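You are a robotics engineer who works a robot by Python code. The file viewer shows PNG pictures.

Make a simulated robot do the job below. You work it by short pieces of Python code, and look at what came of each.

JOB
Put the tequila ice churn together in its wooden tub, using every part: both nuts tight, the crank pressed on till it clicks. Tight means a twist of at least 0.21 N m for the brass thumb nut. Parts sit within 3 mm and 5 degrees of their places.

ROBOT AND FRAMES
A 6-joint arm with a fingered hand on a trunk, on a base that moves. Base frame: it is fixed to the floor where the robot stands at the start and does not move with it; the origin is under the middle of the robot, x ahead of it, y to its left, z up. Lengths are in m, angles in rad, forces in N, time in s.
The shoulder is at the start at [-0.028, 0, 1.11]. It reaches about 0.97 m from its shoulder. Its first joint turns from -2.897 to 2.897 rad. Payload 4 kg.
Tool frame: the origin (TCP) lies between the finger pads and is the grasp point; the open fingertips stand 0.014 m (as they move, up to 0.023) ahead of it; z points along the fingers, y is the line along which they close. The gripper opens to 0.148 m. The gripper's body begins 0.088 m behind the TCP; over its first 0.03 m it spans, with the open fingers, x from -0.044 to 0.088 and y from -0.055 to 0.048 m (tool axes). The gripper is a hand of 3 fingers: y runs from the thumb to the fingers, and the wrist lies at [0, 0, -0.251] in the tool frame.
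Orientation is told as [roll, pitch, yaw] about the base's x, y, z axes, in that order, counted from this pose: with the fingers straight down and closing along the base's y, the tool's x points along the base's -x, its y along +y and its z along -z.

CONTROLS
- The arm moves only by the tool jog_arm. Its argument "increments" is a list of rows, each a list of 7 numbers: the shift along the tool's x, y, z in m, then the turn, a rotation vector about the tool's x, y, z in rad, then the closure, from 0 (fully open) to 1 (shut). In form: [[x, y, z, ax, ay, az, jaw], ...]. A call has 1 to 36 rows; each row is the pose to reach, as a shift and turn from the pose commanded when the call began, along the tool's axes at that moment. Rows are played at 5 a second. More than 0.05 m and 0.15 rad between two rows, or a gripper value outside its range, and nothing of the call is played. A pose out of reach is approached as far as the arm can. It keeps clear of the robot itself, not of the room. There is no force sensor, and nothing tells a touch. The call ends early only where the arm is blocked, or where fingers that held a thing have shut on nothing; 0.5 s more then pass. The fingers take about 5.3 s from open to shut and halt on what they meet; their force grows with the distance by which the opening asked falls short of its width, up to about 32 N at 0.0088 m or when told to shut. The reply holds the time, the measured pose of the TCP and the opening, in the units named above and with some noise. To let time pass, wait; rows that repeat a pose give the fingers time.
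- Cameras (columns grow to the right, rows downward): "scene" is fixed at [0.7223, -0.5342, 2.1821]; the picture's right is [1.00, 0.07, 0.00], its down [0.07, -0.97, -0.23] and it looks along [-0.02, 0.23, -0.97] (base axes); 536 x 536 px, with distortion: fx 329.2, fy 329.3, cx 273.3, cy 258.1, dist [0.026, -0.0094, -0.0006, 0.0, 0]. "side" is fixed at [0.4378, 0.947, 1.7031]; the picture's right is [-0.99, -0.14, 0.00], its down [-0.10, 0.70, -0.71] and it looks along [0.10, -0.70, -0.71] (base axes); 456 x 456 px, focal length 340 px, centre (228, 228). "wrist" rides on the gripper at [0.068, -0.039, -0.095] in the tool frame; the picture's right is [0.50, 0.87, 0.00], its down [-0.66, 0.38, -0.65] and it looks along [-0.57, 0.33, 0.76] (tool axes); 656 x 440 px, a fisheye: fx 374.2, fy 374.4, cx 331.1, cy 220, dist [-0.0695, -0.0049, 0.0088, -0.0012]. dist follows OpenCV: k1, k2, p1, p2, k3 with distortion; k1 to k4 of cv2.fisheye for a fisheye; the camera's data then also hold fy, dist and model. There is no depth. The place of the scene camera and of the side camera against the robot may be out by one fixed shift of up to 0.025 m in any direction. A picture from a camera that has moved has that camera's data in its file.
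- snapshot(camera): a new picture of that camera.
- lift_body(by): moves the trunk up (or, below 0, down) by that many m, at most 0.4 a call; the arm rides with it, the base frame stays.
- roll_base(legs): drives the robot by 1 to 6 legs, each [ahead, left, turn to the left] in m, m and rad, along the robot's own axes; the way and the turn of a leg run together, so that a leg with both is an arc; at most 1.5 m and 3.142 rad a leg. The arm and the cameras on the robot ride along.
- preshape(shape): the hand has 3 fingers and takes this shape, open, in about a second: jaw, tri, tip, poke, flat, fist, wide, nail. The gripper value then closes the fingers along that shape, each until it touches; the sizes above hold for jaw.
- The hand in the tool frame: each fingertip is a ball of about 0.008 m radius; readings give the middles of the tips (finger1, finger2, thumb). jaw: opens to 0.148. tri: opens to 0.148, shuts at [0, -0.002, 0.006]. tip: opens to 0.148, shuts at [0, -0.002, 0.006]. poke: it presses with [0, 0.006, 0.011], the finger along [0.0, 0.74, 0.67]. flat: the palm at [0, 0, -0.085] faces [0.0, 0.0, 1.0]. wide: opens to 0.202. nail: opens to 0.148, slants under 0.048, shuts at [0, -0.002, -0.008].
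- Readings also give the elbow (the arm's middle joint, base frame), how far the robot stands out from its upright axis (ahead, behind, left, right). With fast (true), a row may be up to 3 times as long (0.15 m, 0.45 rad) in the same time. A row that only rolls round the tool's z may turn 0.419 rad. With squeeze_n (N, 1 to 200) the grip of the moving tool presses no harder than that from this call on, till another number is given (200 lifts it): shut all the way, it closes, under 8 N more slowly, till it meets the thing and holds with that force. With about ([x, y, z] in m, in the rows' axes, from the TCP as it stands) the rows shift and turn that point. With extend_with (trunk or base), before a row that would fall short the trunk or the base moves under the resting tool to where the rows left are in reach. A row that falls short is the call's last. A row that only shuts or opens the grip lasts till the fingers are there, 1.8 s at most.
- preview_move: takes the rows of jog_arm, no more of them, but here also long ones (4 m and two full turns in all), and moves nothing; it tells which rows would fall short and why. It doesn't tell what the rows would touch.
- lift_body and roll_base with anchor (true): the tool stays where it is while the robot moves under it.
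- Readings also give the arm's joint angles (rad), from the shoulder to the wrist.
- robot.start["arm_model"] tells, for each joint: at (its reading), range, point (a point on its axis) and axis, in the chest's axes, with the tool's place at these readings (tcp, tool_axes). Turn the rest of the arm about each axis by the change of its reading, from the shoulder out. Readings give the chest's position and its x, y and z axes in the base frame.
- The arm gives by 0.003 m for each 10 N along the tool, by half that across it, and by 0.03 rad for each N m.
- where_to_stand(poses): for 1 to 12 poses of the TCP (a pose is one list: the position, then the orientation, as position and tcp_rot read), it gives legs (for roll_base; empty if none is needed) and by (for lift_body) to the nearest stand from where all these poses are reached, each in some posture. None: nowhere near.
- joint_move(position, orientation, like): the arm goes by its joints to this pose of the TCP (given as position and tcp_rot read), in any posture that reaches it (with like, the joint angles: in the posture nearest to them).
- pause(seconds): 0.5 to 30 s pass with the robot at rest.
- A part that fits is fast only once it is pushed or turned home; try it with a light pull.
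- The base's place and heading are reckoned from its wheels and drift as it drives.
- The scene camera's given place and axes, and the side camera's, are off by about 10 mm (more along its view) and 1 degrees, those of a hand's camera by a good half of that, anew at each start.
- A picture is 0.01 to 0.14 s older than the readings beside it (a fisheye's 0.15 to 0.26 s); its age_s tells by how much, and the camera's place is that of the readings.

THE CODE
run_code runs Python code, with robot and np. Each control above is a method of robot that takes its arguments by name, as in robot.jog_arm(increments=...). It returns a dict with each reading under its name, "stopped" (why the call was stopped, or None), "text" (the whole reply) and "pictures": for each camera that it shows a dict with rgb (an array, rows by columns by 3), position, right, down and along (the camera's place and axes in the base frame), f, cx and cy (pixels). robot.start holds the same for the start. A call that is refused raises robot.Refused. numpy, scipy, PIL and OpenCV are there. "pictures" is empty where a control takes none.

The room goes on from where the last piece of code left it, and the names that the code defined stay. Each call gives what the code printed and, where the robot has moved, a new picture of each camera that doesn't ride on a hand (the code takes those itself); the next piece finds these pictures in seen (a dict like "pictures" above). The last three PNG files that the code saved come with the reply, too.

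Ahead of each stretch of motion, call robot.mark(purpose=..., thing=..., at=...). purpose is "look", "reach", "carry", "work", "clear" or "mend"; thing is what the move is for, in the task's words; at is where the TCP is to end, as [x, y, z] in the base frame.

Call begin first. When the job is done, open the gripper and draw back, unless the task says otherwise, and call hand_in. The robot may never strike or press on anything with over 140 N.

Request:
begin()

```text
The code runs in /workdir/runs/start0.
clock: 0.0
position: [0.3336, 0.2829, 1.1248]
tcp_rot: [0.0, 0.001, 0.0]
grip_width: 0.1478
shape: jaw
fingertips: [[0.071, 0.0406, 0.006], [-0.0715, 0.0409, 0.0059], [-0.0001, -0.0814, 0.0067]]
joint angles: [-0.724, 0.12, 0.0, 1.712, -0.103, 1.203, -0.813]
elbow: [0.0871, 0.0567, 1.4662]
trunk travel left (down, up): [-0.261, 0.056]
robot x, y, heading: [-0.0038, 0.0005, -0.0]
stands out: [0.416, 0.287, 0.338, 0.26]
chest position: [-0.0587, 0.001, 1.1148]
chest axes: [[0.9894, 0.0, -0.1454], [0.0, 1.0, 0.0], [0.1454, 0.0, 0.9894]]
at 0 s; pictures: scene, side
```

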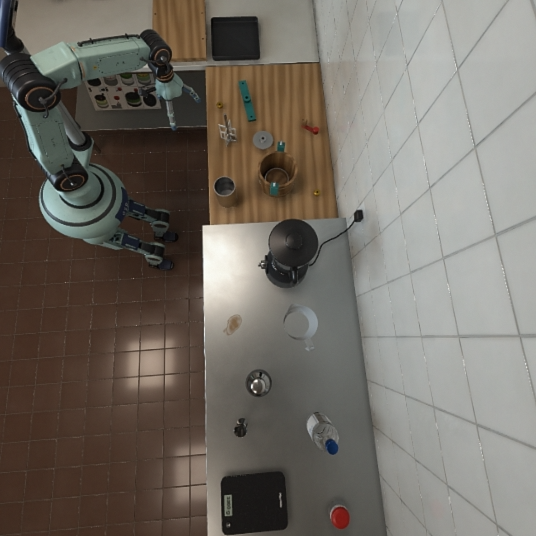

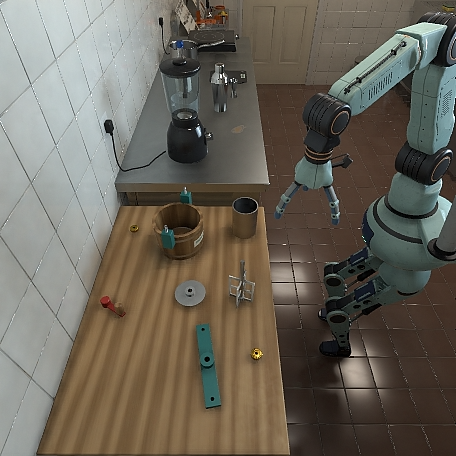

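```python
import cv2, json
from PIL import Image
print(robot.start.keys())
for k,v in robot.start.items():
    if k!='pictures': print(k,v)
for k,p in robot.start['pictures'].items():
    print(k,{a:b for a,b in p.items() if a!='rgb'})
def crop(p,x0,y0,x1,y1,s,name):
    im=p['rgb'] if isinstance(p,dict) else p
    c=cv2.resize(np.asarray(im)[y0:y1,x0:x1].astype(np.uint8),None,fx=s,fy=s,interpolation=cv2.INTER_CUBIC)
    Image.fromarray(c).save(name)
P0=robot.start['pictures']
crop(P0['scene'],200,60,340,230,6,'a.png')
crop(P0['side'],80,175,290,425,4,'b.png')
w=robot.snapshot(camera='wrist')
print({a:b for a,b in w['pictures']['wrist'].items() if a!='rgb'})
Image.fromarray(w['pictures']['wrist']['rgb']).save('c.png')
```

```text
dict_keys(['stopped', 'text', 'clock', 'position', 'tcp_rot', 'grip_width', 'shape', 'fingertips', 'joint angles', 'elbow', 'trunk travel left (down, up)', 'robot x, y, heading', 'stands out', 'chest position', 'chest axes', 'pictures', 'arm_model'])
stopped None
text clock: 0.0
position: [0.3336, 0.2829, 1.1248]
tcp_rot: [0.0, 0.001, 0.0]
grip_width: 0.1478
shape: jaw
fingertips: [[0.071, 0.0406, 0.006], [-0.0715, 0.0409, 0.0059], [-0.0001, -0.0814, 0.0067]]
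joint angles: [-0.724, 0.12, 0.0, 1.712, -0.103, 1.203, -0.813]
elbow: [0.0871, 0.0567, 1.4662]
trunk travel left (down, up): [-0.261, 0.056]
robot x, y, heading: [-0.0038, 0.0005, -0.0]
stands out: [0.416, 0.287, 0.338, 0.26]
chest position: [-0.0587, 0.001, 1.1148]
chest axes: [[0.9894, 0.0, -0.1454], [0.0, 1.0, 0.0], [0.1454, 0.0, 0.9894]]
clock 0.0
position [0.3336, 0.2829, 1.1248]
tcp_rot [0.0, 0.001, 0.0]
grip_width 0.1478
shape jaw
fingertips [[0.071, 0.0406, 0.006], [-0.0715, 0.0409, 0.0059], [-0.0001, -0.0814, 0.0067]]
joint angles [-0.724, 0.12, 0.0, 1.712, -0.103, 1.203, -0.813]
elbow [0.0871, 0.0567, 1.4662]
trunk travel left (down, up) [-0.261, 0.056]
robot x, y, heading [-0.0038, 0.0005, -0.0]
stands out [0.416, 0.287, 0.338, 0.26]
chest position [-0.0587, 0.001, 1.1148]
chest axes [[0.9894, 0.0, -0.1454], [0.0, 1.0, 0.0], [0.1454, 0.0, 0.9894]]
arm_model {'at': [-0.72518, 0.11973, 0.0, 1.71217, -0.1035, 1.20201, -0.8135], 'range': [[-2.86234, 2.86234], [-1.46608, 2.05949], [0.0, 0.0], [0.03491, 2.56563], [-2.86234, 2.86234], [-2.00713, 2.00713], [-3.00197, 3.00197]], 'point': [[0.03, 0.0, -0.1675], [0.03, 0.0, 0.0], [0.04, 0.0089, 0.1115], [0.0917, 0.0547, 0.3672], [0.179, 0.1321, 0.3754], [0.349, 0.2827, 0.3147], [0.3591, 0.2827, 0.2454]], 'axis': [[0.0, 0.0, -1.0], [-0.6632, 0.7484, 0.0], [0.0, 0.0, 0.0], [-0.6632, 0.7484, 0.0], [0.7231, 0.6407, -0.2581], [-0.6796, 0.7267, -0.0998], [0.1453, 0.0, -0.9894]], 'slides': [False, False, False, False, False, False, False], 'tcp': [0.3854, 0.2827, 0.0667], 'tool_axes': [[-0.9894, 0.0001, -0.1453], [0.0001, 1.0, 0.0], [0.1453, 0.0, -0.9894]]}
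scene {'position': array([ 0.7223, -0.5342,  2.1821]), 'right': array([0.9976, 0.0688, 0.    ]), 'down': array([ 0.0669, -0.9707, -0.2306]), 'along': array([-0.0159,  0.2301, -0.973 ]), 'f': 329.2, 'cx': 273.3, 'cy': 258.1, 'fy': 329.3, 'dist': array([ 0.026 , -0.0094, -0.0006,  0.    ,  0.    ]), 'model': 'radial', 'age_s': 0.037}
wrist {'position': array([0.2655, 0.2425, 1.2186]), 'right': array([-0.4995,  0.8663,  0.0011]), 'down': array([0.6555, 0.3772, 0.6544]), 'along': array([ 0.5664,  0.3276, -0.7562]), 'f': 374.2, 'cx': 331.1, 'cy': 220.0, 'fy': 374.4, 'dist': array([-0.0695, -0.0049,  0.0088, -0.0012]), 'model': 'fisheye', 'age_s': 0.207}
side {'position': array([0.4378, 0.947 , 1.7031]), 'right': array([-0.9906, -0.1367,  0.    ]), 'down': array([-0.0966,  0.7   , -0.7076]), 'along': array([ 0.0968, -0.701 , -0.7066]), 'f': 339.9, 'cx': 228.0, 'cy': 228.0, 'age_s': 0.038}
{'position': array([0.2655, 0.2425, 1.2186]), 'right': array([-0.4995,  0.8663,  0.0011]), 'down': array([0.6555, 0.3772, 0.6544]), 'along': array([ 0.5664,  0.3276, -0.7562]), 'f': 374.2, 'cx': 331.1, 'cy': 220.0, 'fy': 374.4, 'dist': array([-0.0695, -0.0049,  0.0088, -0.0012]), 'model': 'fisheye', 'age_s': 0.207}
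at 0 s; pictures: a.png, b.png, c.png
```

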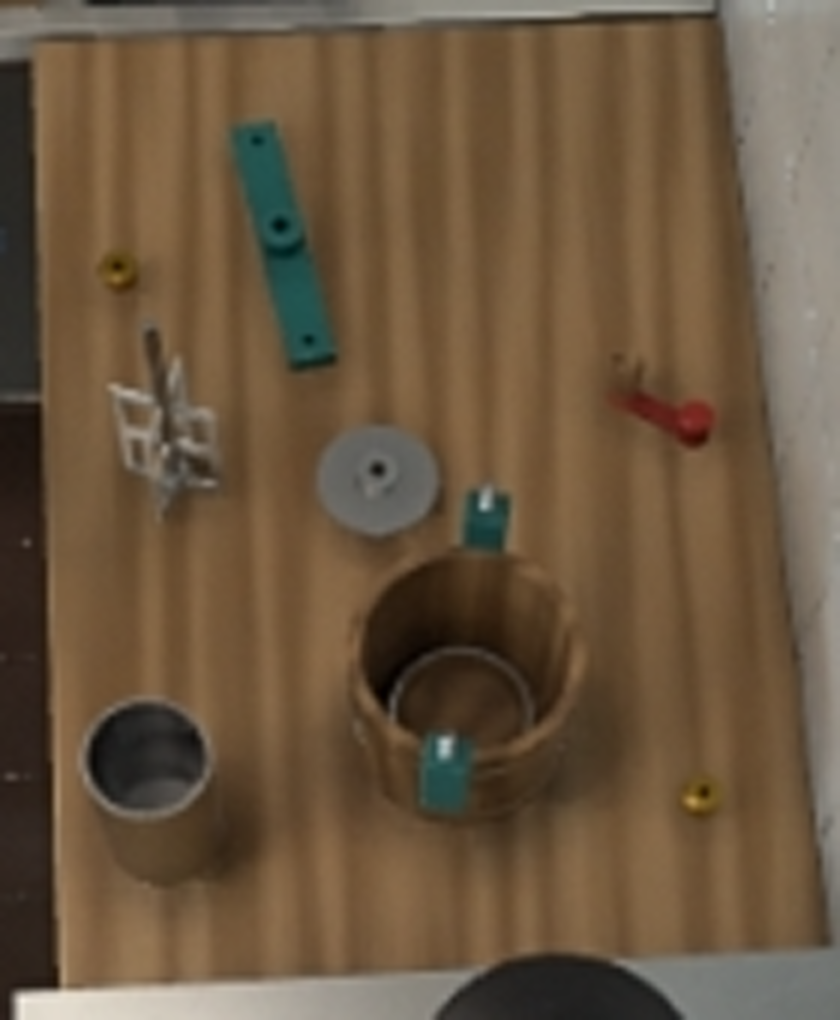

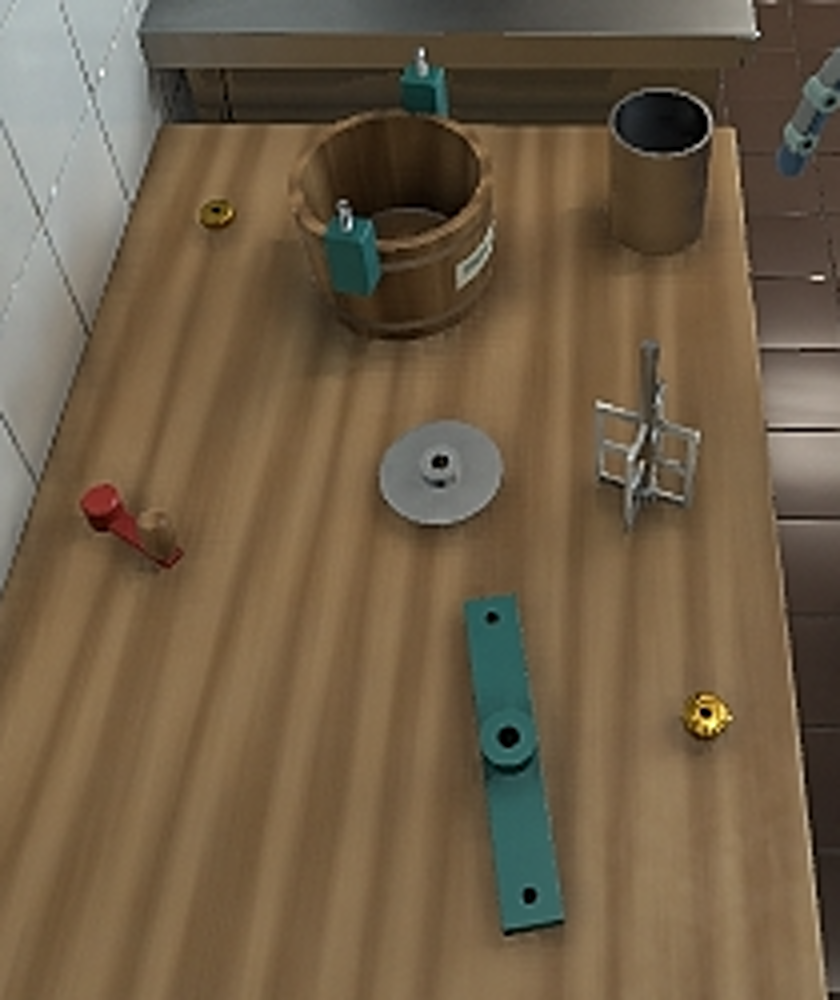

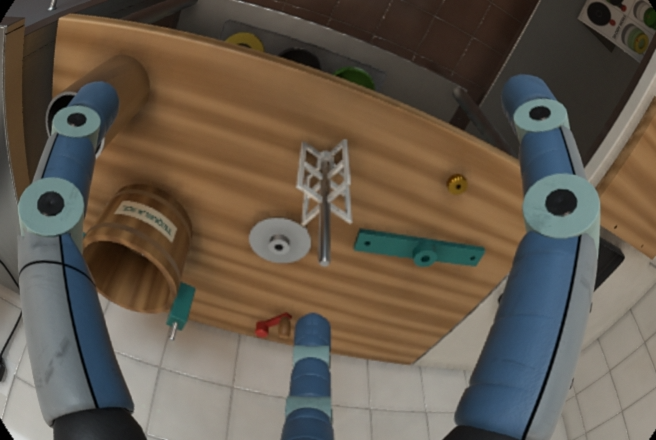

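```python
from scipy.spatial.transform import Rotation as Rot
from scipy.optimize import least_squares
np.set_printoptions(precision=4,suppress=True,linewidth=160)
def snap(cam,n=6):
    ps=[robot.snapshot(camera=cam) for _ in range(n)]
    p=dict(ps[-1]['pictures'][cam])
    p['rgb']=np.mean([q['pictures'][cam]['rgb'].astype(np.float32) for q in ps],0)
    for k in ['position','right','down','along']:
        p[k]=np.mean([q['pictures'][cam][k] for q in ps],0)
    return p
def Rc(p): return np.array([p['right'],p['down'],p['along']])
def proj(p,X):
    X=np.atleast_2d(np.array(X,float)); c=(X-p['position'])@Rc(p).T
    x=c[:,0]/c[:,2]; y=c[:,1]/c[:,2]
    m=p.get('model')
    if m=='fisheye':
        r=np.hypot(c[:,0],c[:,1])+1e-12; t=np.arctan2(r,c[:,2]); k=p['dist']
        td=t*(1+k[0]*t**2+k[1]*t**4+k[2]*t**6+k[3]*t**8); x=c[:,0]/r*td; y=c[:,1]/r*td
    elif m=='radial':
        k=p['dist']; r2=x*x+y*y; f=1+k[0]*r2+k[1]*r2**2+k[4]*r2**3
        x,y=x*f+2*k[2]*x*y+k[3]*(r2+2*x*x), y*f+k[2]*(r2+2*y*y)+2*k[3]*x*y
    return np.stack([p['f']*x+p['cx'],p.get('fy',p['f'])*y+p['cy']],1)
def ray(p,uv):
    u=(uv[0]-p['cx'])/p['f']; v=(uv[1]-p['cy'])/p.get('fy',p['f']); m=p.get('model')
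    if m=='fisheye':
        td=np.hypot(u,v)+1e-12; t=td; k=p['dist']
        for _ in range(30): t=td/(1+k[0]*t**2+k[1]*t**4+k[2]*t**6+k[3]*t**8)
        d=np.array([np.sin(t)*u/td,np.sin(t)*v/td,np.cos(t)])
    elif m=='radial':
        q=cv2.undistortPoints(np.array([[[u,v]]]),np.eye(3),np.array(p['dist']))[0,0]; d=np.array([q[0],q[1],1])
    else: d=np.array([u,v,1.])
    d=Rc(p).T@d; return d/np.linalg.norm(d)
def tri(obs):
    A=np.zeros((3,3)); b=np.zeros(3)
    for p,uv in obs:
        d=ray(p,uv); M=np.eye(3)-np.outer(d,d); A+=M; b+=M@p['position']
    X=np.linalg.solve(A,b)
    X=least_squares(lambda X:np.concatenate([proj(p,X)[0]-uv for p,uv in obs]),X).x
    return X,[np.round(proj(p,X)[0]-uv,1) for p,uv in obs]
def onz(p,uv,z):
    d=ray(p,uv); return p['position']+d*(z-p['position'][2])/d[2]
def crop(p,x0,y0,x1,y1,s,name=None,pts=None,gamma=1,grid=10,lines=None):
    im=np.asarray(p['rgb'] if isinstance(p,dict) else p).astype(np.float32)
    x0=max(int(x0),0);y0=max(int(y0),0);x1=min(int(x1),im.shape[1]);y1=min(int(y1),im.shape[0])
    c=cv2.resize(im[y0:y1,x0:x1],None,fx=s,fy=s,interpolation=cv2.INTER_CUBIC)
    c=(255*(np.clip(c,0,255)/255)**gamma).astype(np.uint8).copy()
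    T=lambda u,v:(int(round(((u-x0+.5)*s-.5)*16)),int(round(((v-y0+.5)*s-.5)*16)))
    if grid:
        for u in range((x0//grid+1)*grid,x1,grid):
            X=int((u-x0+.5)*s); cv2.line(c,(X,0),(X,8),(255,255,0),1); cv2.putText(c,str(u),(X-12,20),0,.38,(255,255,0),1)
        for v in range((y0//grid+1)*grid,y1,grid):
            Y=int((v-y0+.5)*s); cv2.line(c,(0,Y),(8,Y),(255,255,0),1); cv2.putText(c,str(v),(10,Y+4),0,.38,(255,255,0),1)
    if pts is not None:
        for u,v in pts: cv2.circle(c,T(u,v),24,(255,0,255),-1,cv2.LINE_AA,4)
    if lines is not None:
        for L in lines: cv2.polylines(c,[np.array([T(u,v) for u,v in L],np.int32)],False,(0,255,0),1,cv2.LINE_AA,4)
    if name: Image.fromarray(c).save(name)
    return c
def U(x0,y0,s): return lambda X,Y:np.array([x0+(X+.5)/s-.5,y0+(Y+.5)/s-.5])
S0=snap('scene',10);D0=snap('side',10);W0=snap('wrist',10)
print(robot.snapshot(camera='side')['text'])
crop(W0,30,40,230,350,4,'a.png',grid=20)
crop(W0,230,120,500,350,4,'b.png',grid=20)
crop(D0,120,175,350,320,5,'c.png',grid=20)
```

```text
taken
at 0 s; pictures: a.png, b.png, c.png
```

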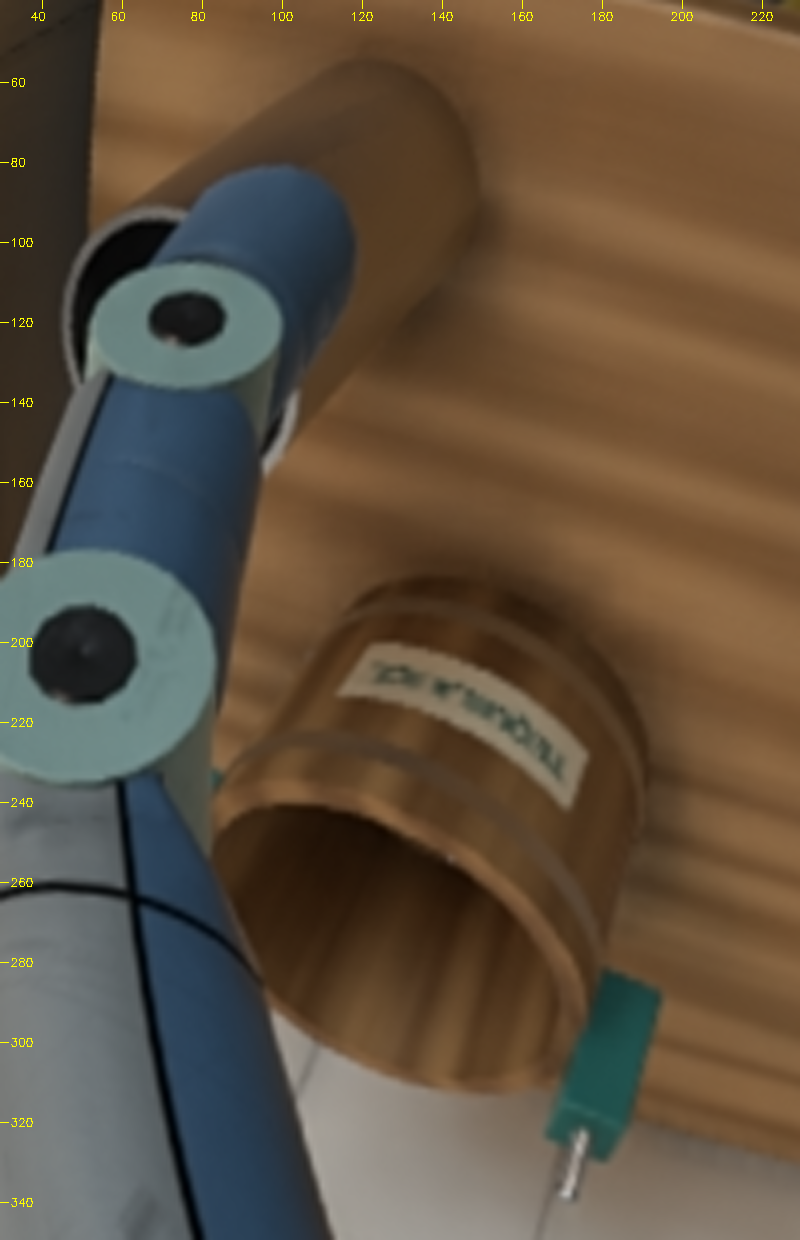

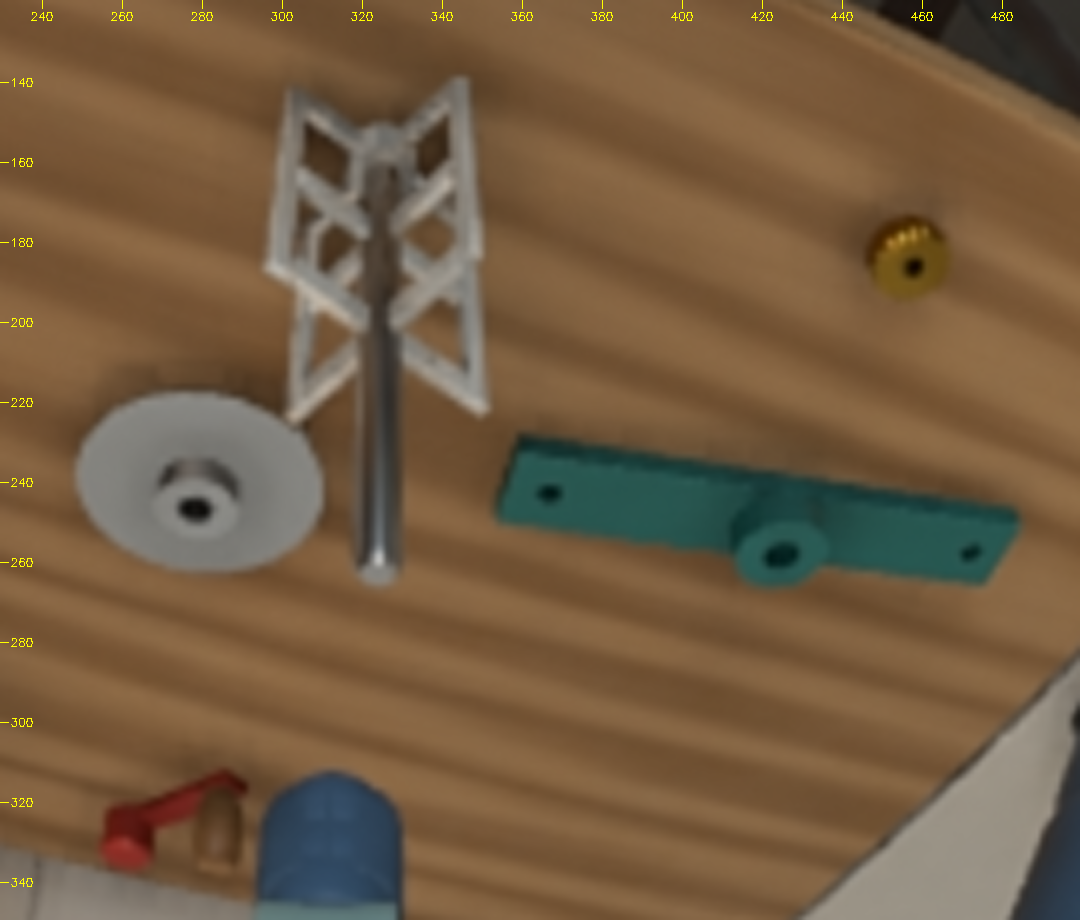

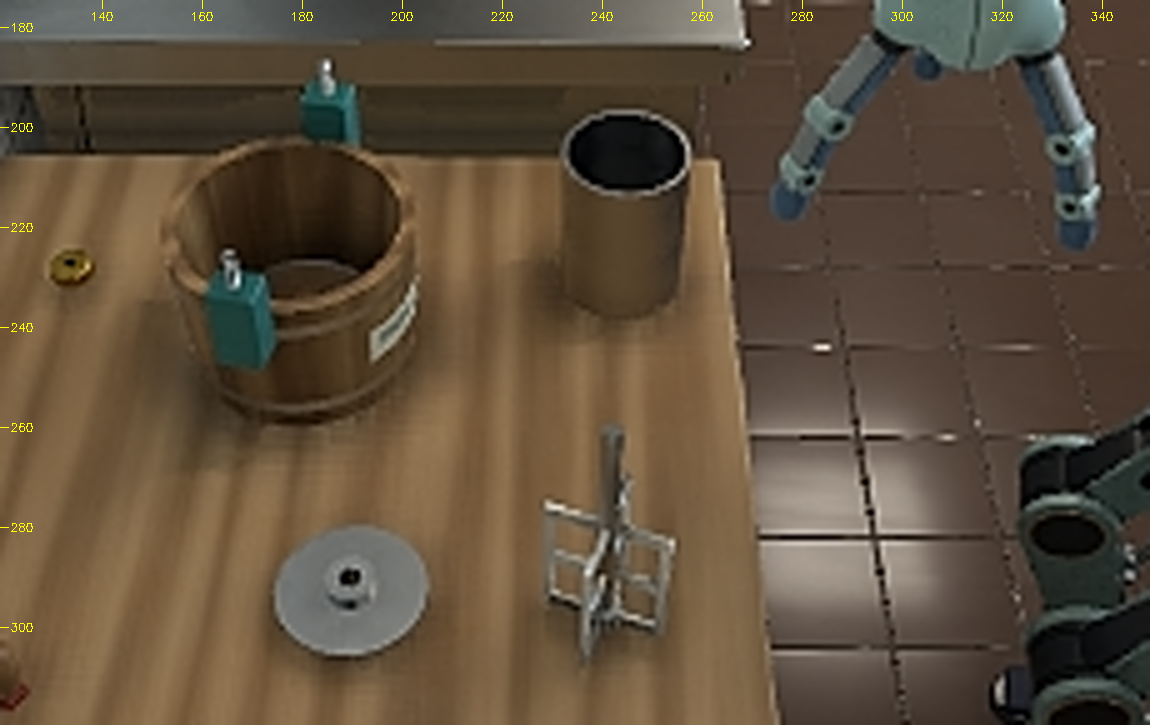

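```python
crop(S0,160,60,335,160,7,'a.png',grid=10)
crop(S0,200,130,345,230,8,'b.png',grid=10)
crop(D0,90,280,280,420,6,'c.png',grid=10)
```

```text
at 0 s; pictures: a.png, b.png, c.png
```

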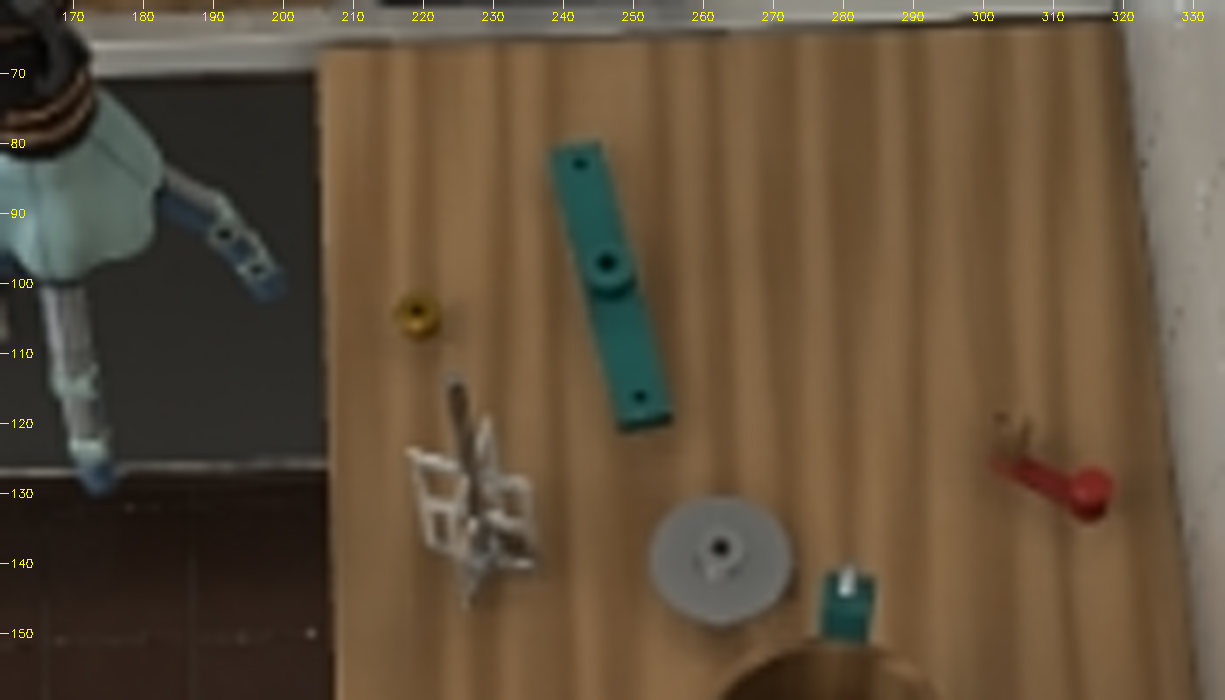

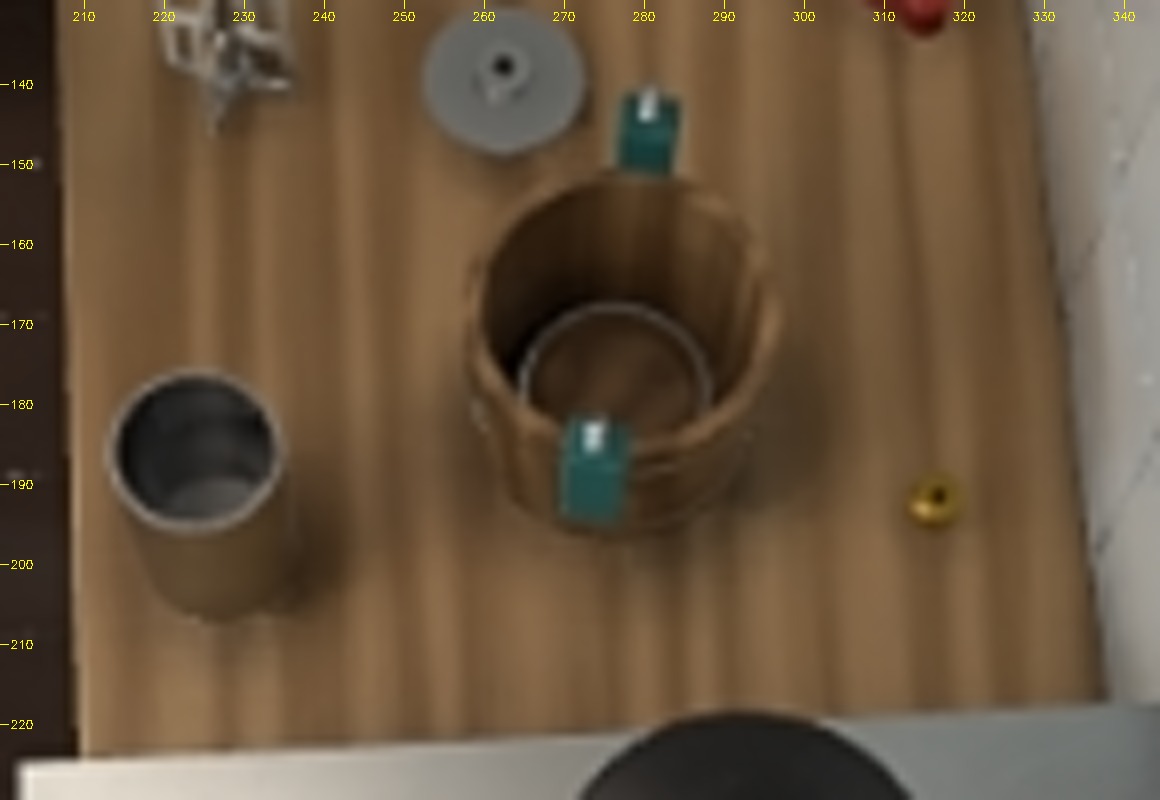

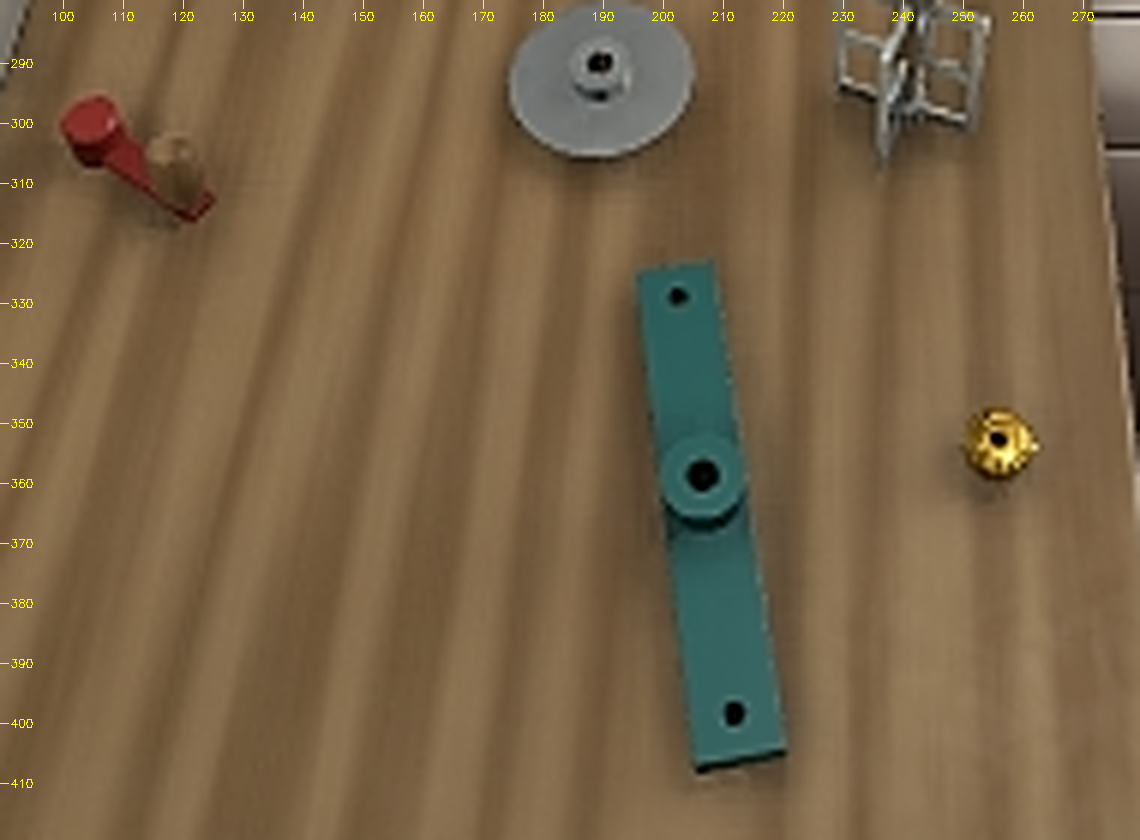

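```python
R0=np.diag([-1.,1,-1])
def Rtool(rpy): return Rot.from_euler('xyz',rpy).as_matrix()@R0
def rpy_of(R): return Rot.from_matrix(R@R0).as_euler('xyz')
st=robot.start
Rt=Rtool(st['tcp_rot']); pt=np.array(st['position'])
print('cam in tool',Rt.T@(W0['position']-pt), Rc(W0)@Rt)
sa=U(160,60,7);sb=U(200,130,8);da=U(120,175,5);db=U(90,280,6);wa=U(30,40,4);wb=U(230,120,4)
PIC={'S0':S0,'D0':D0,'W0':W0}
OBS={
'brP':[('S0',sa(580,162)),('D0',db(734,713)),('W0',wb(970,552))],
'brC':[('S0',sa(606,262)),('D0',db(703,475)),('W0',wb(781,554))],
'brM':[('S0',sa(640,397)),('D0',db(678,296)),('W0',wb(549,493))],
'nutA':[('S0',sa(417,310)),('D0',db(999,439)),('W0',wb(913,267))],
'lid':[('S0',sa(721,547)),('D0',da(350,577)),('W0',wb(195,509))],
'dash':[('S0',sa(455,380)),('D0',da(613,431)),('W0',wb(379,573))],
'studP':[('S0',sa(849,571)),('D0',da(229,255)),('W0',wa(568,1196))],
'hub':[('S0',sa(1091,487)),('D0',db(91,118)),('W0',wb(127,852))],
'knob':[('D0',db(170,150)),('W0',wb(217,860))],
'studM':[('S0',sb(594,425)),('D0',da(325,64))],
'can':[('S0',sb(196,450)),('D0',da(627,152))],
'nutB':[('S0',sb(938,495)),('D0',da(71,262))],
}
for k,o in OBS.items(): print(k,*tri([(PIC[n],uv) for n,uv in o]))
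tips=np.array(st['fingertips'])@Rt.T+pt
print(tips)
print(proj(S0,tips),sa(266,283),sa(97,473))
print(proj(D0,tips),da(1076,232),da(788,203),da(928,65))
print(proj(W0,tips))
def ballring(p,c,r,n=40):
    d=c-p['position']; L=np.linalg.norm(d); d=d/L; a=np.cross(d,[0.3,0.2,1]); a/=np.linalg.norm(a); b=np.cross(d,a)
    t=np.linspace(0,2*np.pi,n); al=np.arcsin(r/L)
    return proj(p,p['position']+d*np.cos(al)+np.sin(al)*(np.outer(np.cos(t),a)+np.outer(np.sin(t),b)))
ims=[]
for c in tips:
    u,v=proj(W0,c)[0]; ims.append(crop(W0,int(u)-35,int(v)-35,int(u)+35,int(v)+35,6,lines=[ballring(W0,c,.008)],pts=[(u,v)]))
Image.fromarray(np.hstack(ims)).save('a.png')
```

```text
cam in tool [ 0.0682 -0.0404 -0.0937] [[ 0.4995  0.8663 -0.0006]
 [-0.6548  0.3772 -0.6551]
 [-0.5672  0.3276  0.7556]]
brP [0.5158 0.6581 0.82  ] [array([ 5.2, -2.1]), array([ 0.7, -1.2]), array([ 0.9, -1.3])]
brC [0.5432 0.5688 0.8379] [array([ 5.4, -2.6]), array([ 1. , -1.4]), array([ 0.6, -1.3])]
brM [0.5708 0.4801 0.8246] [array([ 5. , -3.2]), array([ 1.4, -1.2]), array([ 0.2, -1.2])]
nutA [0.4191 0.5297 0.8272] [array([ 5.7, -2.3]), array([ 0.2, -1.6]), array([ 1. , -1.5])]
lid [0.6316 0.3656 0.8375] [array([ 4.5, -3.8]), array([ 1.6, -0.8]), array([-0.3, -1.3])]
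dash [0.4774 0.3581 0.9958] [array([ 4.3, -3.7]), array([ 1.1, -1.5]), array([-0., -1.])]
studP [0.7148 0.2594 0.9928] [array([ 4.1, -5.6]), array([1.9, 0.6]), array([-1.3, -1.4])]
hub [0.8731 0.4332 0.8338] [array([ 4.7, -4.6]), array([2.6, 0.1]), array([-0.9, -1.4])]
knob [0.8219 0.4623 0.8585] [array([0.4, 0.6]), array([-0.4,  0.3])]
studM [0.6983 0.0583 0.9835] [array([ 3.8, -0.6]), array([3.3, 0. ])]
can [0.4917 0.0556 0.9278] [array([ 3.3, -0.2]), array([ 2.8, -0.2])]
nutB [0.8908 0.1123 0.8193] [array([ 4.1, -1. ]), array([3.4, 0.3])]
[[0.2626 0.3235 1.1189]
 [0.4051 0.3238 1.1188]
 [0.3337 0.2015 1.1181]]
[[166.2319  92.3529]
 [204.3001  94.7808]
 [181.0776 122.6329]] [197.5714 100.    ] [173.4286 127.1429]
[[333.607  225.5007]
 [275.2141 220.1102]
 [303.2716 192.0792]] [334.8 221. ] [277.2 215.2] [305.2 187.6]
[[548.8557 108.4492]
 [332.2797 333.1735]
 [118.7548 108.6306]]
at 0 s; pictures: a.png
```

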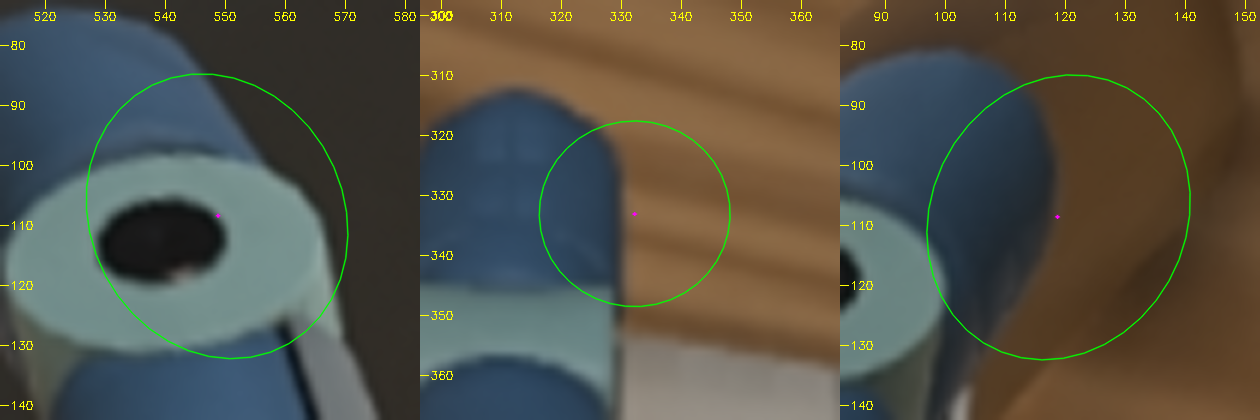

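```python
ims=[crop(W0,490,65,560,135,6),crop(W0,278,300,348,370,6),crop(W0,60,70,130,140,6)]
Image.fromarray(np.hstack(ims)).save('a.png')
crop(W0,0,0,656,440,2,'b.png',grid=50)
print(robot.preview_move(increments=[[0,0,0.0,0,0,0,0]])['text'])
```

```text
every row is in reach
fingertips at the last pose, as now bent (base frame): [[0.262, 0.324, 1.119], [0.404, 0.324, 1.119], [0.333, 0.201, 1.119]]
at 0 s; pictures: scene, side, a.png, b.png
```

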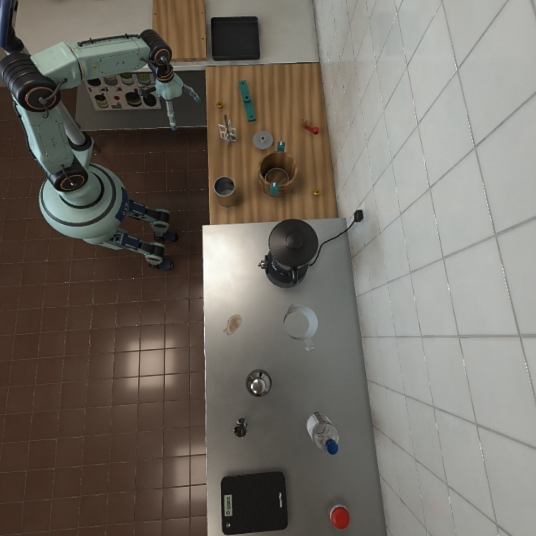

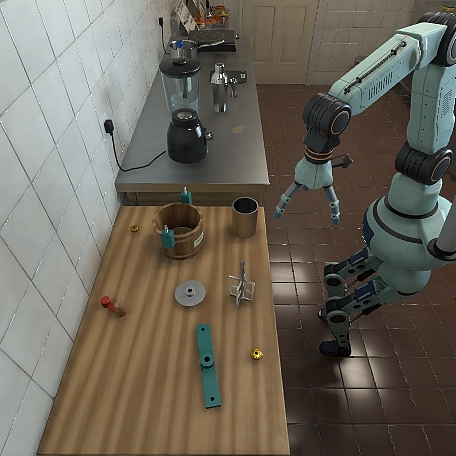

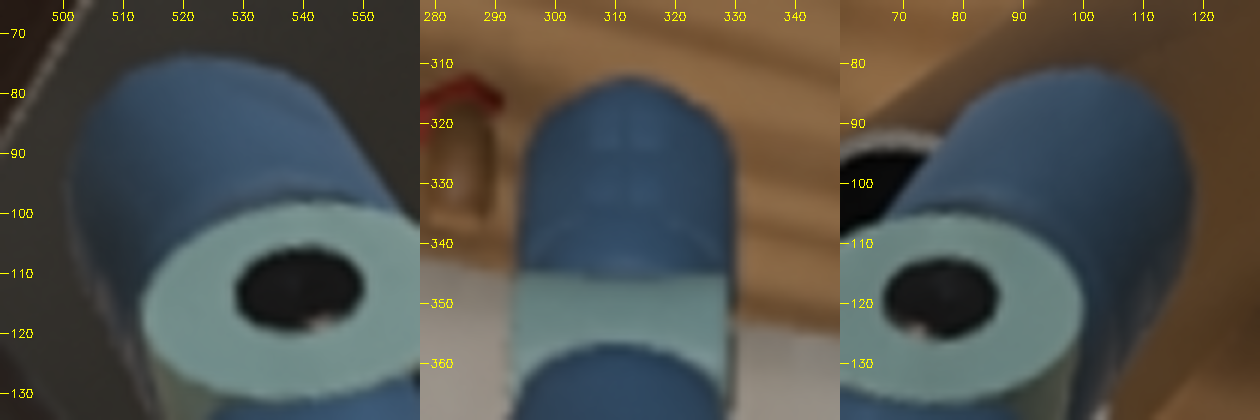

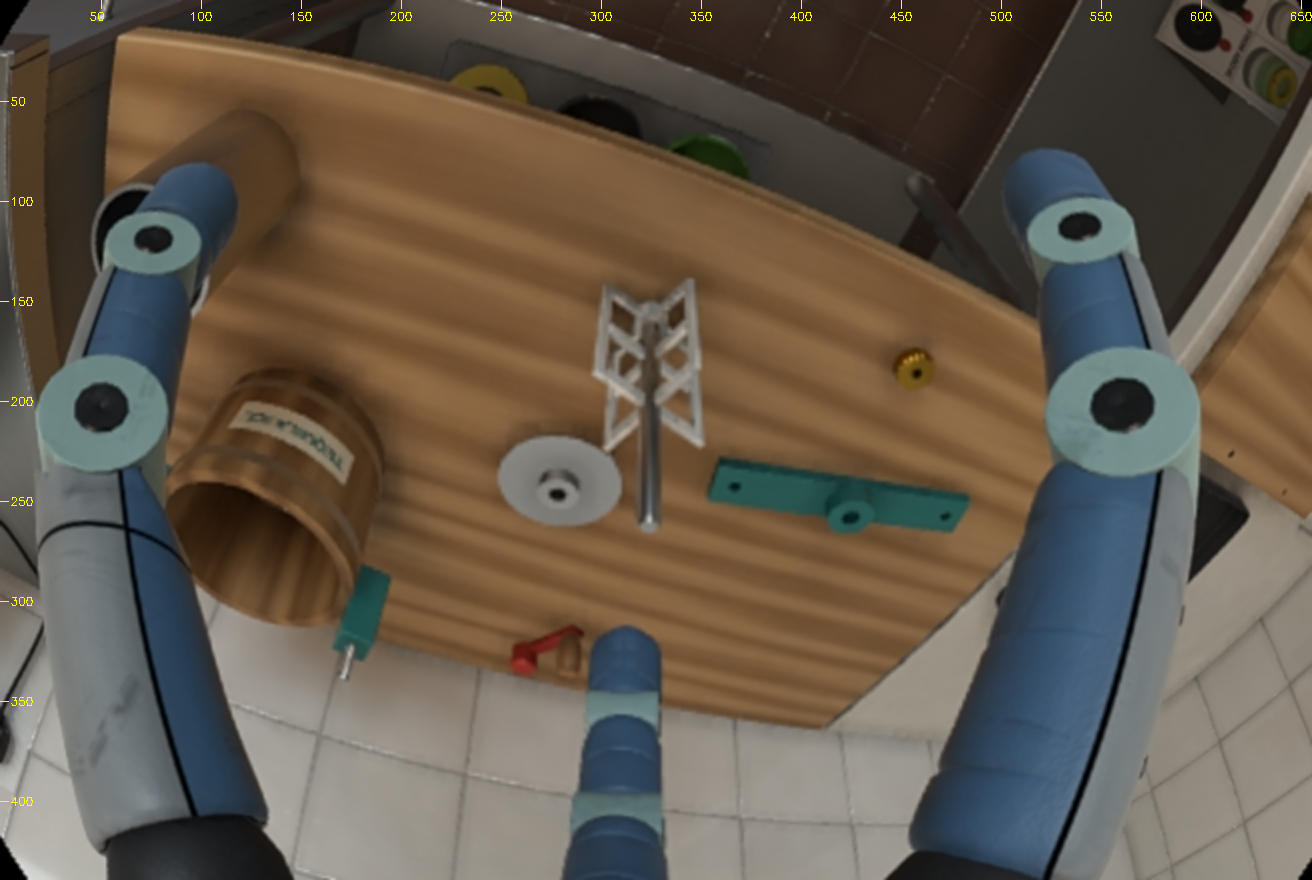

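```python
CM_p=np.array([0.068,-0.039,-0.095]); 
CM_R=Rot.from_matrix((Rc(W0)@Rt)).as_matrix()
W0['tp']=pt.copy();W0['tR']=Rt.copy();W0['tips']=np.array(st['fingertips'])
f1=U(490,65,6);f2=U(278,300,6);f3=U(60,70,6)
BALL=[('W0',0,[f1(*a) for a in [(67,190),(75,140),(105,90),(150,60),(190,54),(250,60),(300,80)]]),
('W0',1,[f2(a-420,b) for a,b in [(527,150),(550,115),(590,90),(630,77),(670,88),(710,112),(733,150)]]),
('W0',2,[f3(a-840,b) for a,b in [(980,100),(1030,75),(1080,68),(1130,82),(1170,120),(1192,180),(1185,230)]])]
FIX=[('S0',tips[1],sa(266,283)),('S0',tips[2],sa(97,473)),('D0',tips[0],da(1076,232)),('D0',tips[1],da(788,203)),('D0',tips[2],da(928,65))]
OBS['c1']=[('S0',sa(320,45)),]
del OBS['c1']
def setcam(p,pos,R):
    q=dict(p); q['position']=pos; q['right'],q['down'],q['along']=R; return q
def corr(p,kind,x):
    if kind=='W':
        return setcam(p,p['tp']+p['tR']@(CM_p+x[0:3]),(CM_R@Rot.from_rotvec(x[3:6]).as_matrix())@p['tR'].T)
    o=6 if kind=='S' else 12
    return setcam(p,p['position']+x[o:o+3]+x[18:21],Rc(p)@Rot.from_rotvec(x[o+3:o+6]).as_matrix())
def BA():
    names=list(OBS); X0=np.array([tri([(PIC[n],uv) for n,uv in OBS[k]])[0] for k in names])
    def res(v):
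        x=v[:22]; X=v[22:].reshape(-1,3); C={n:corr(p,n[0],x) for n,p in PIC.items()}; r=[]
        for k,Xk in zip(names,X):
            for n,uv in OBS[k]: r+=list((proj(C[n],Xk)[0]-uv)/0.4)
        for n,Xk,uv in FIX: r+=list((proj(C[n],Xk)[0]-uv)/0.5)
        for n,i,uvs in BALL:
            p=C[n]; c=p['tp']+p['tR']@p['tips'][i]-p['position']
            for uv in uvs: r.append((np.linalg.norm(np.cross(ray(p,uv),c))-0.0085-x[21])/0.0003)
        r+=list(x[0:3]/.005)+list(x[3:6]/.008)+list(x[6:9]/.01)+list(x[9:12]/.012)+list(x[12:15]/.01)+list(x[15:18]/.012)+list(x[18:21]/.014)+[x[21]/.0007]
        d=dict(zip(names,X))
        r+=[(d['brP'][2]-d['brM'][2])/.0005,(d['studP'][2]-d['studM'][2])/.0005,(d['nutA'][2]-d['nutB'][2])/.0005]
        return np.array(r)
    s=least_squares(res,np.r_[np.zeros(22),X0.ravel()],loss='soft_l1')
    cov=np.linalg.inv(s.jac.T@s.jac); sd=np.sqrt(np.diag(cov))
    print('cost',s.cost,len(s.fun)); print(s.x[:22]); print(sd[:22])
    for k,X,e in zip(names,s.x[22:].reshape(-1,3),sd[22:].reshape(-1,3)): print(k,X,e)
    return s.x[:22],dict(zip(names,s.x[22:].reshape(-1,3)))
CX,PT=BA()
C={n:corr(p,n[0],CX) for n,p in PIC.items()}
print(np.linalg.norm(PT['brP']-PT['brM']),np.linalg.norm(PT['studP']-PT['studM']))
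zt=PT['brP'][2]-0.008
for uv in [sa(320,45),sb(80,757),sb(1105,700),sa(1118,20)]: print('corner',onz(C['S0'],uv,zt))
for uv in [(167,222),(178,236),(173,265),(160,252)]: print('leg',onz(C['S0'],uv,0.0),onz(C['S0'],uv,0.3))
poses=[list(PT['can'])+[0,0,0],list(PT['dash'])+[0,0,0],list(PT['lid'])+[0,0,0],list(PT['brC'])+[0,0,0],list(PT['nutA'])+[0,0,0],list(PT['nutB'])+[0,0,0],list(PT['hub'])+[0,0,0],list(PT['studP'])+[0,0,0],list(PT['studM'])+[0,0,0],[0.71,0.15,1.19,0,0,0]]
print(robot.where_to_stand(poses=[[float(a) for a in p] for p in poses])['text'])
```

```text
cost 14.87377672533252 120
[ 0.0028  0.0064  0.0016  0.0112 -0.0016  0.0055  0.0008  0.0056  0.0009 -0.0085  0.0286 -0.0103 -0.0008  0.0001 -0.0001 -0.0059 -0.0027 -0.0105 -0.
  0.0134  0.0016  0.0004]
[0.0004 0.0006 0.0005 0.004  0.0029 0.0019 0.0078 0.0094 0.008  0.0047 0.005  0.0037 0.0076 0.0083 0.0073 0.0067 0.005  0.0039 0.0072 0.0079 0.0087 0.0003]
brP [0.5175 0.68   0.8171] [0.0022 0.0032 0.0031]
brC [0.5467 0.5907 0.8328] [0.0023 0.0026 0.0029]
brM [0.5761 0.5012 0.817 ] [0.0025 0.0021 0.003 ]
nutA [0.4203 0.55   0.821 ] [0.0015 0.0024 0.003 ]
lid [0.6405 0.3849 0.8272] [0.0028 0.0017 0.0029]
dash [0.4843 0.3756 0.9866] [0.0014 0.001  0.0015]
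studP [0.7272 0.275  0.9854] [0.0029 0.0012 0.0018]
hub [0.8843 0.4557 0.8277] [0.0045 0.0023 0.0031]
knob [0.8268 0.4816 0.8531] [0.0041 0.0023 0.0029]
studM [0.7132 0.0869 0.9853] [0.0029 0.0024 0.0018]
can [0.5077 0.0815 0.9277] [0.0021 0.0022 0.003 ]
nutB [0.9063 0.1429 0.821 ] [0.0046 0.0029 0.003 ]
0.18811243364614935 0.18865052175957575
corner [0.3255 0.7641 0.8091]
corner [ 0.446  -0.0493  0.8091]
corner [1.0076 0.0347 0.8091]
corner [0.8862 0.846  0.8091]
leg [-0.0103  0.214   0.    ] [0.0904 0.1139 0.3   ]
leg [0.0794 0.1202 0.    ] [0.1678 0.033  0.3   ]
leg [ 0.076  -0.0848  0.    ] [ 0.1649 -0.1439  0.3   ]
leg [-0.024  -0.0029  0.    ] [ 0.0786 -0.0732  0.3   ]
legs: [[0.3, 0.225, 0.0]]
by: 0.0
at 0 s; pictures: scene, side
```

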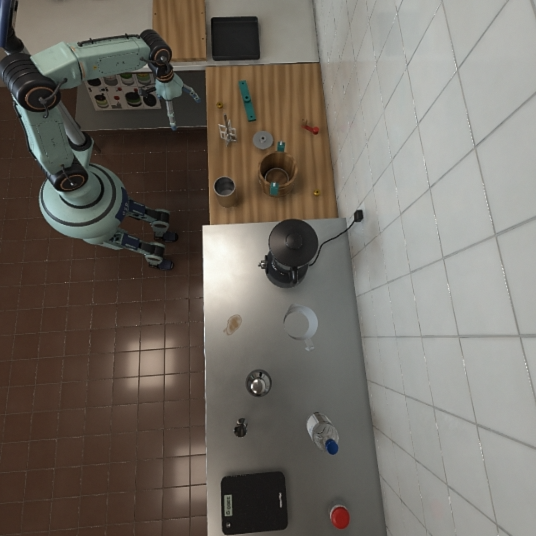

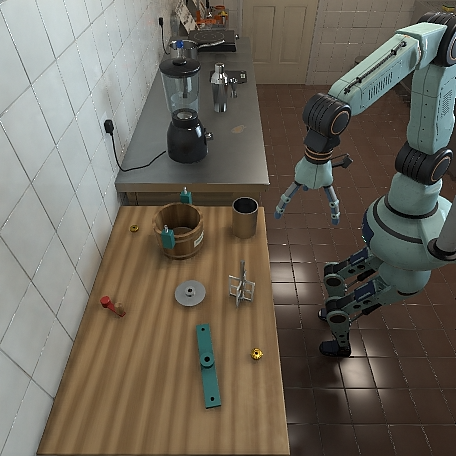

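```python
crop(D0,300,180,456,370,6,'a.png',gamma=.6,grid=10)
crop(S0,30,150,215,280,6,'b.png',gamma=.6,grid=10)
crop(W0,160,0,560,170,3,'c.png',gamma=.6,grid=20)
```

```text
at 0 s; pictures: a.png, b.png, c.png
```

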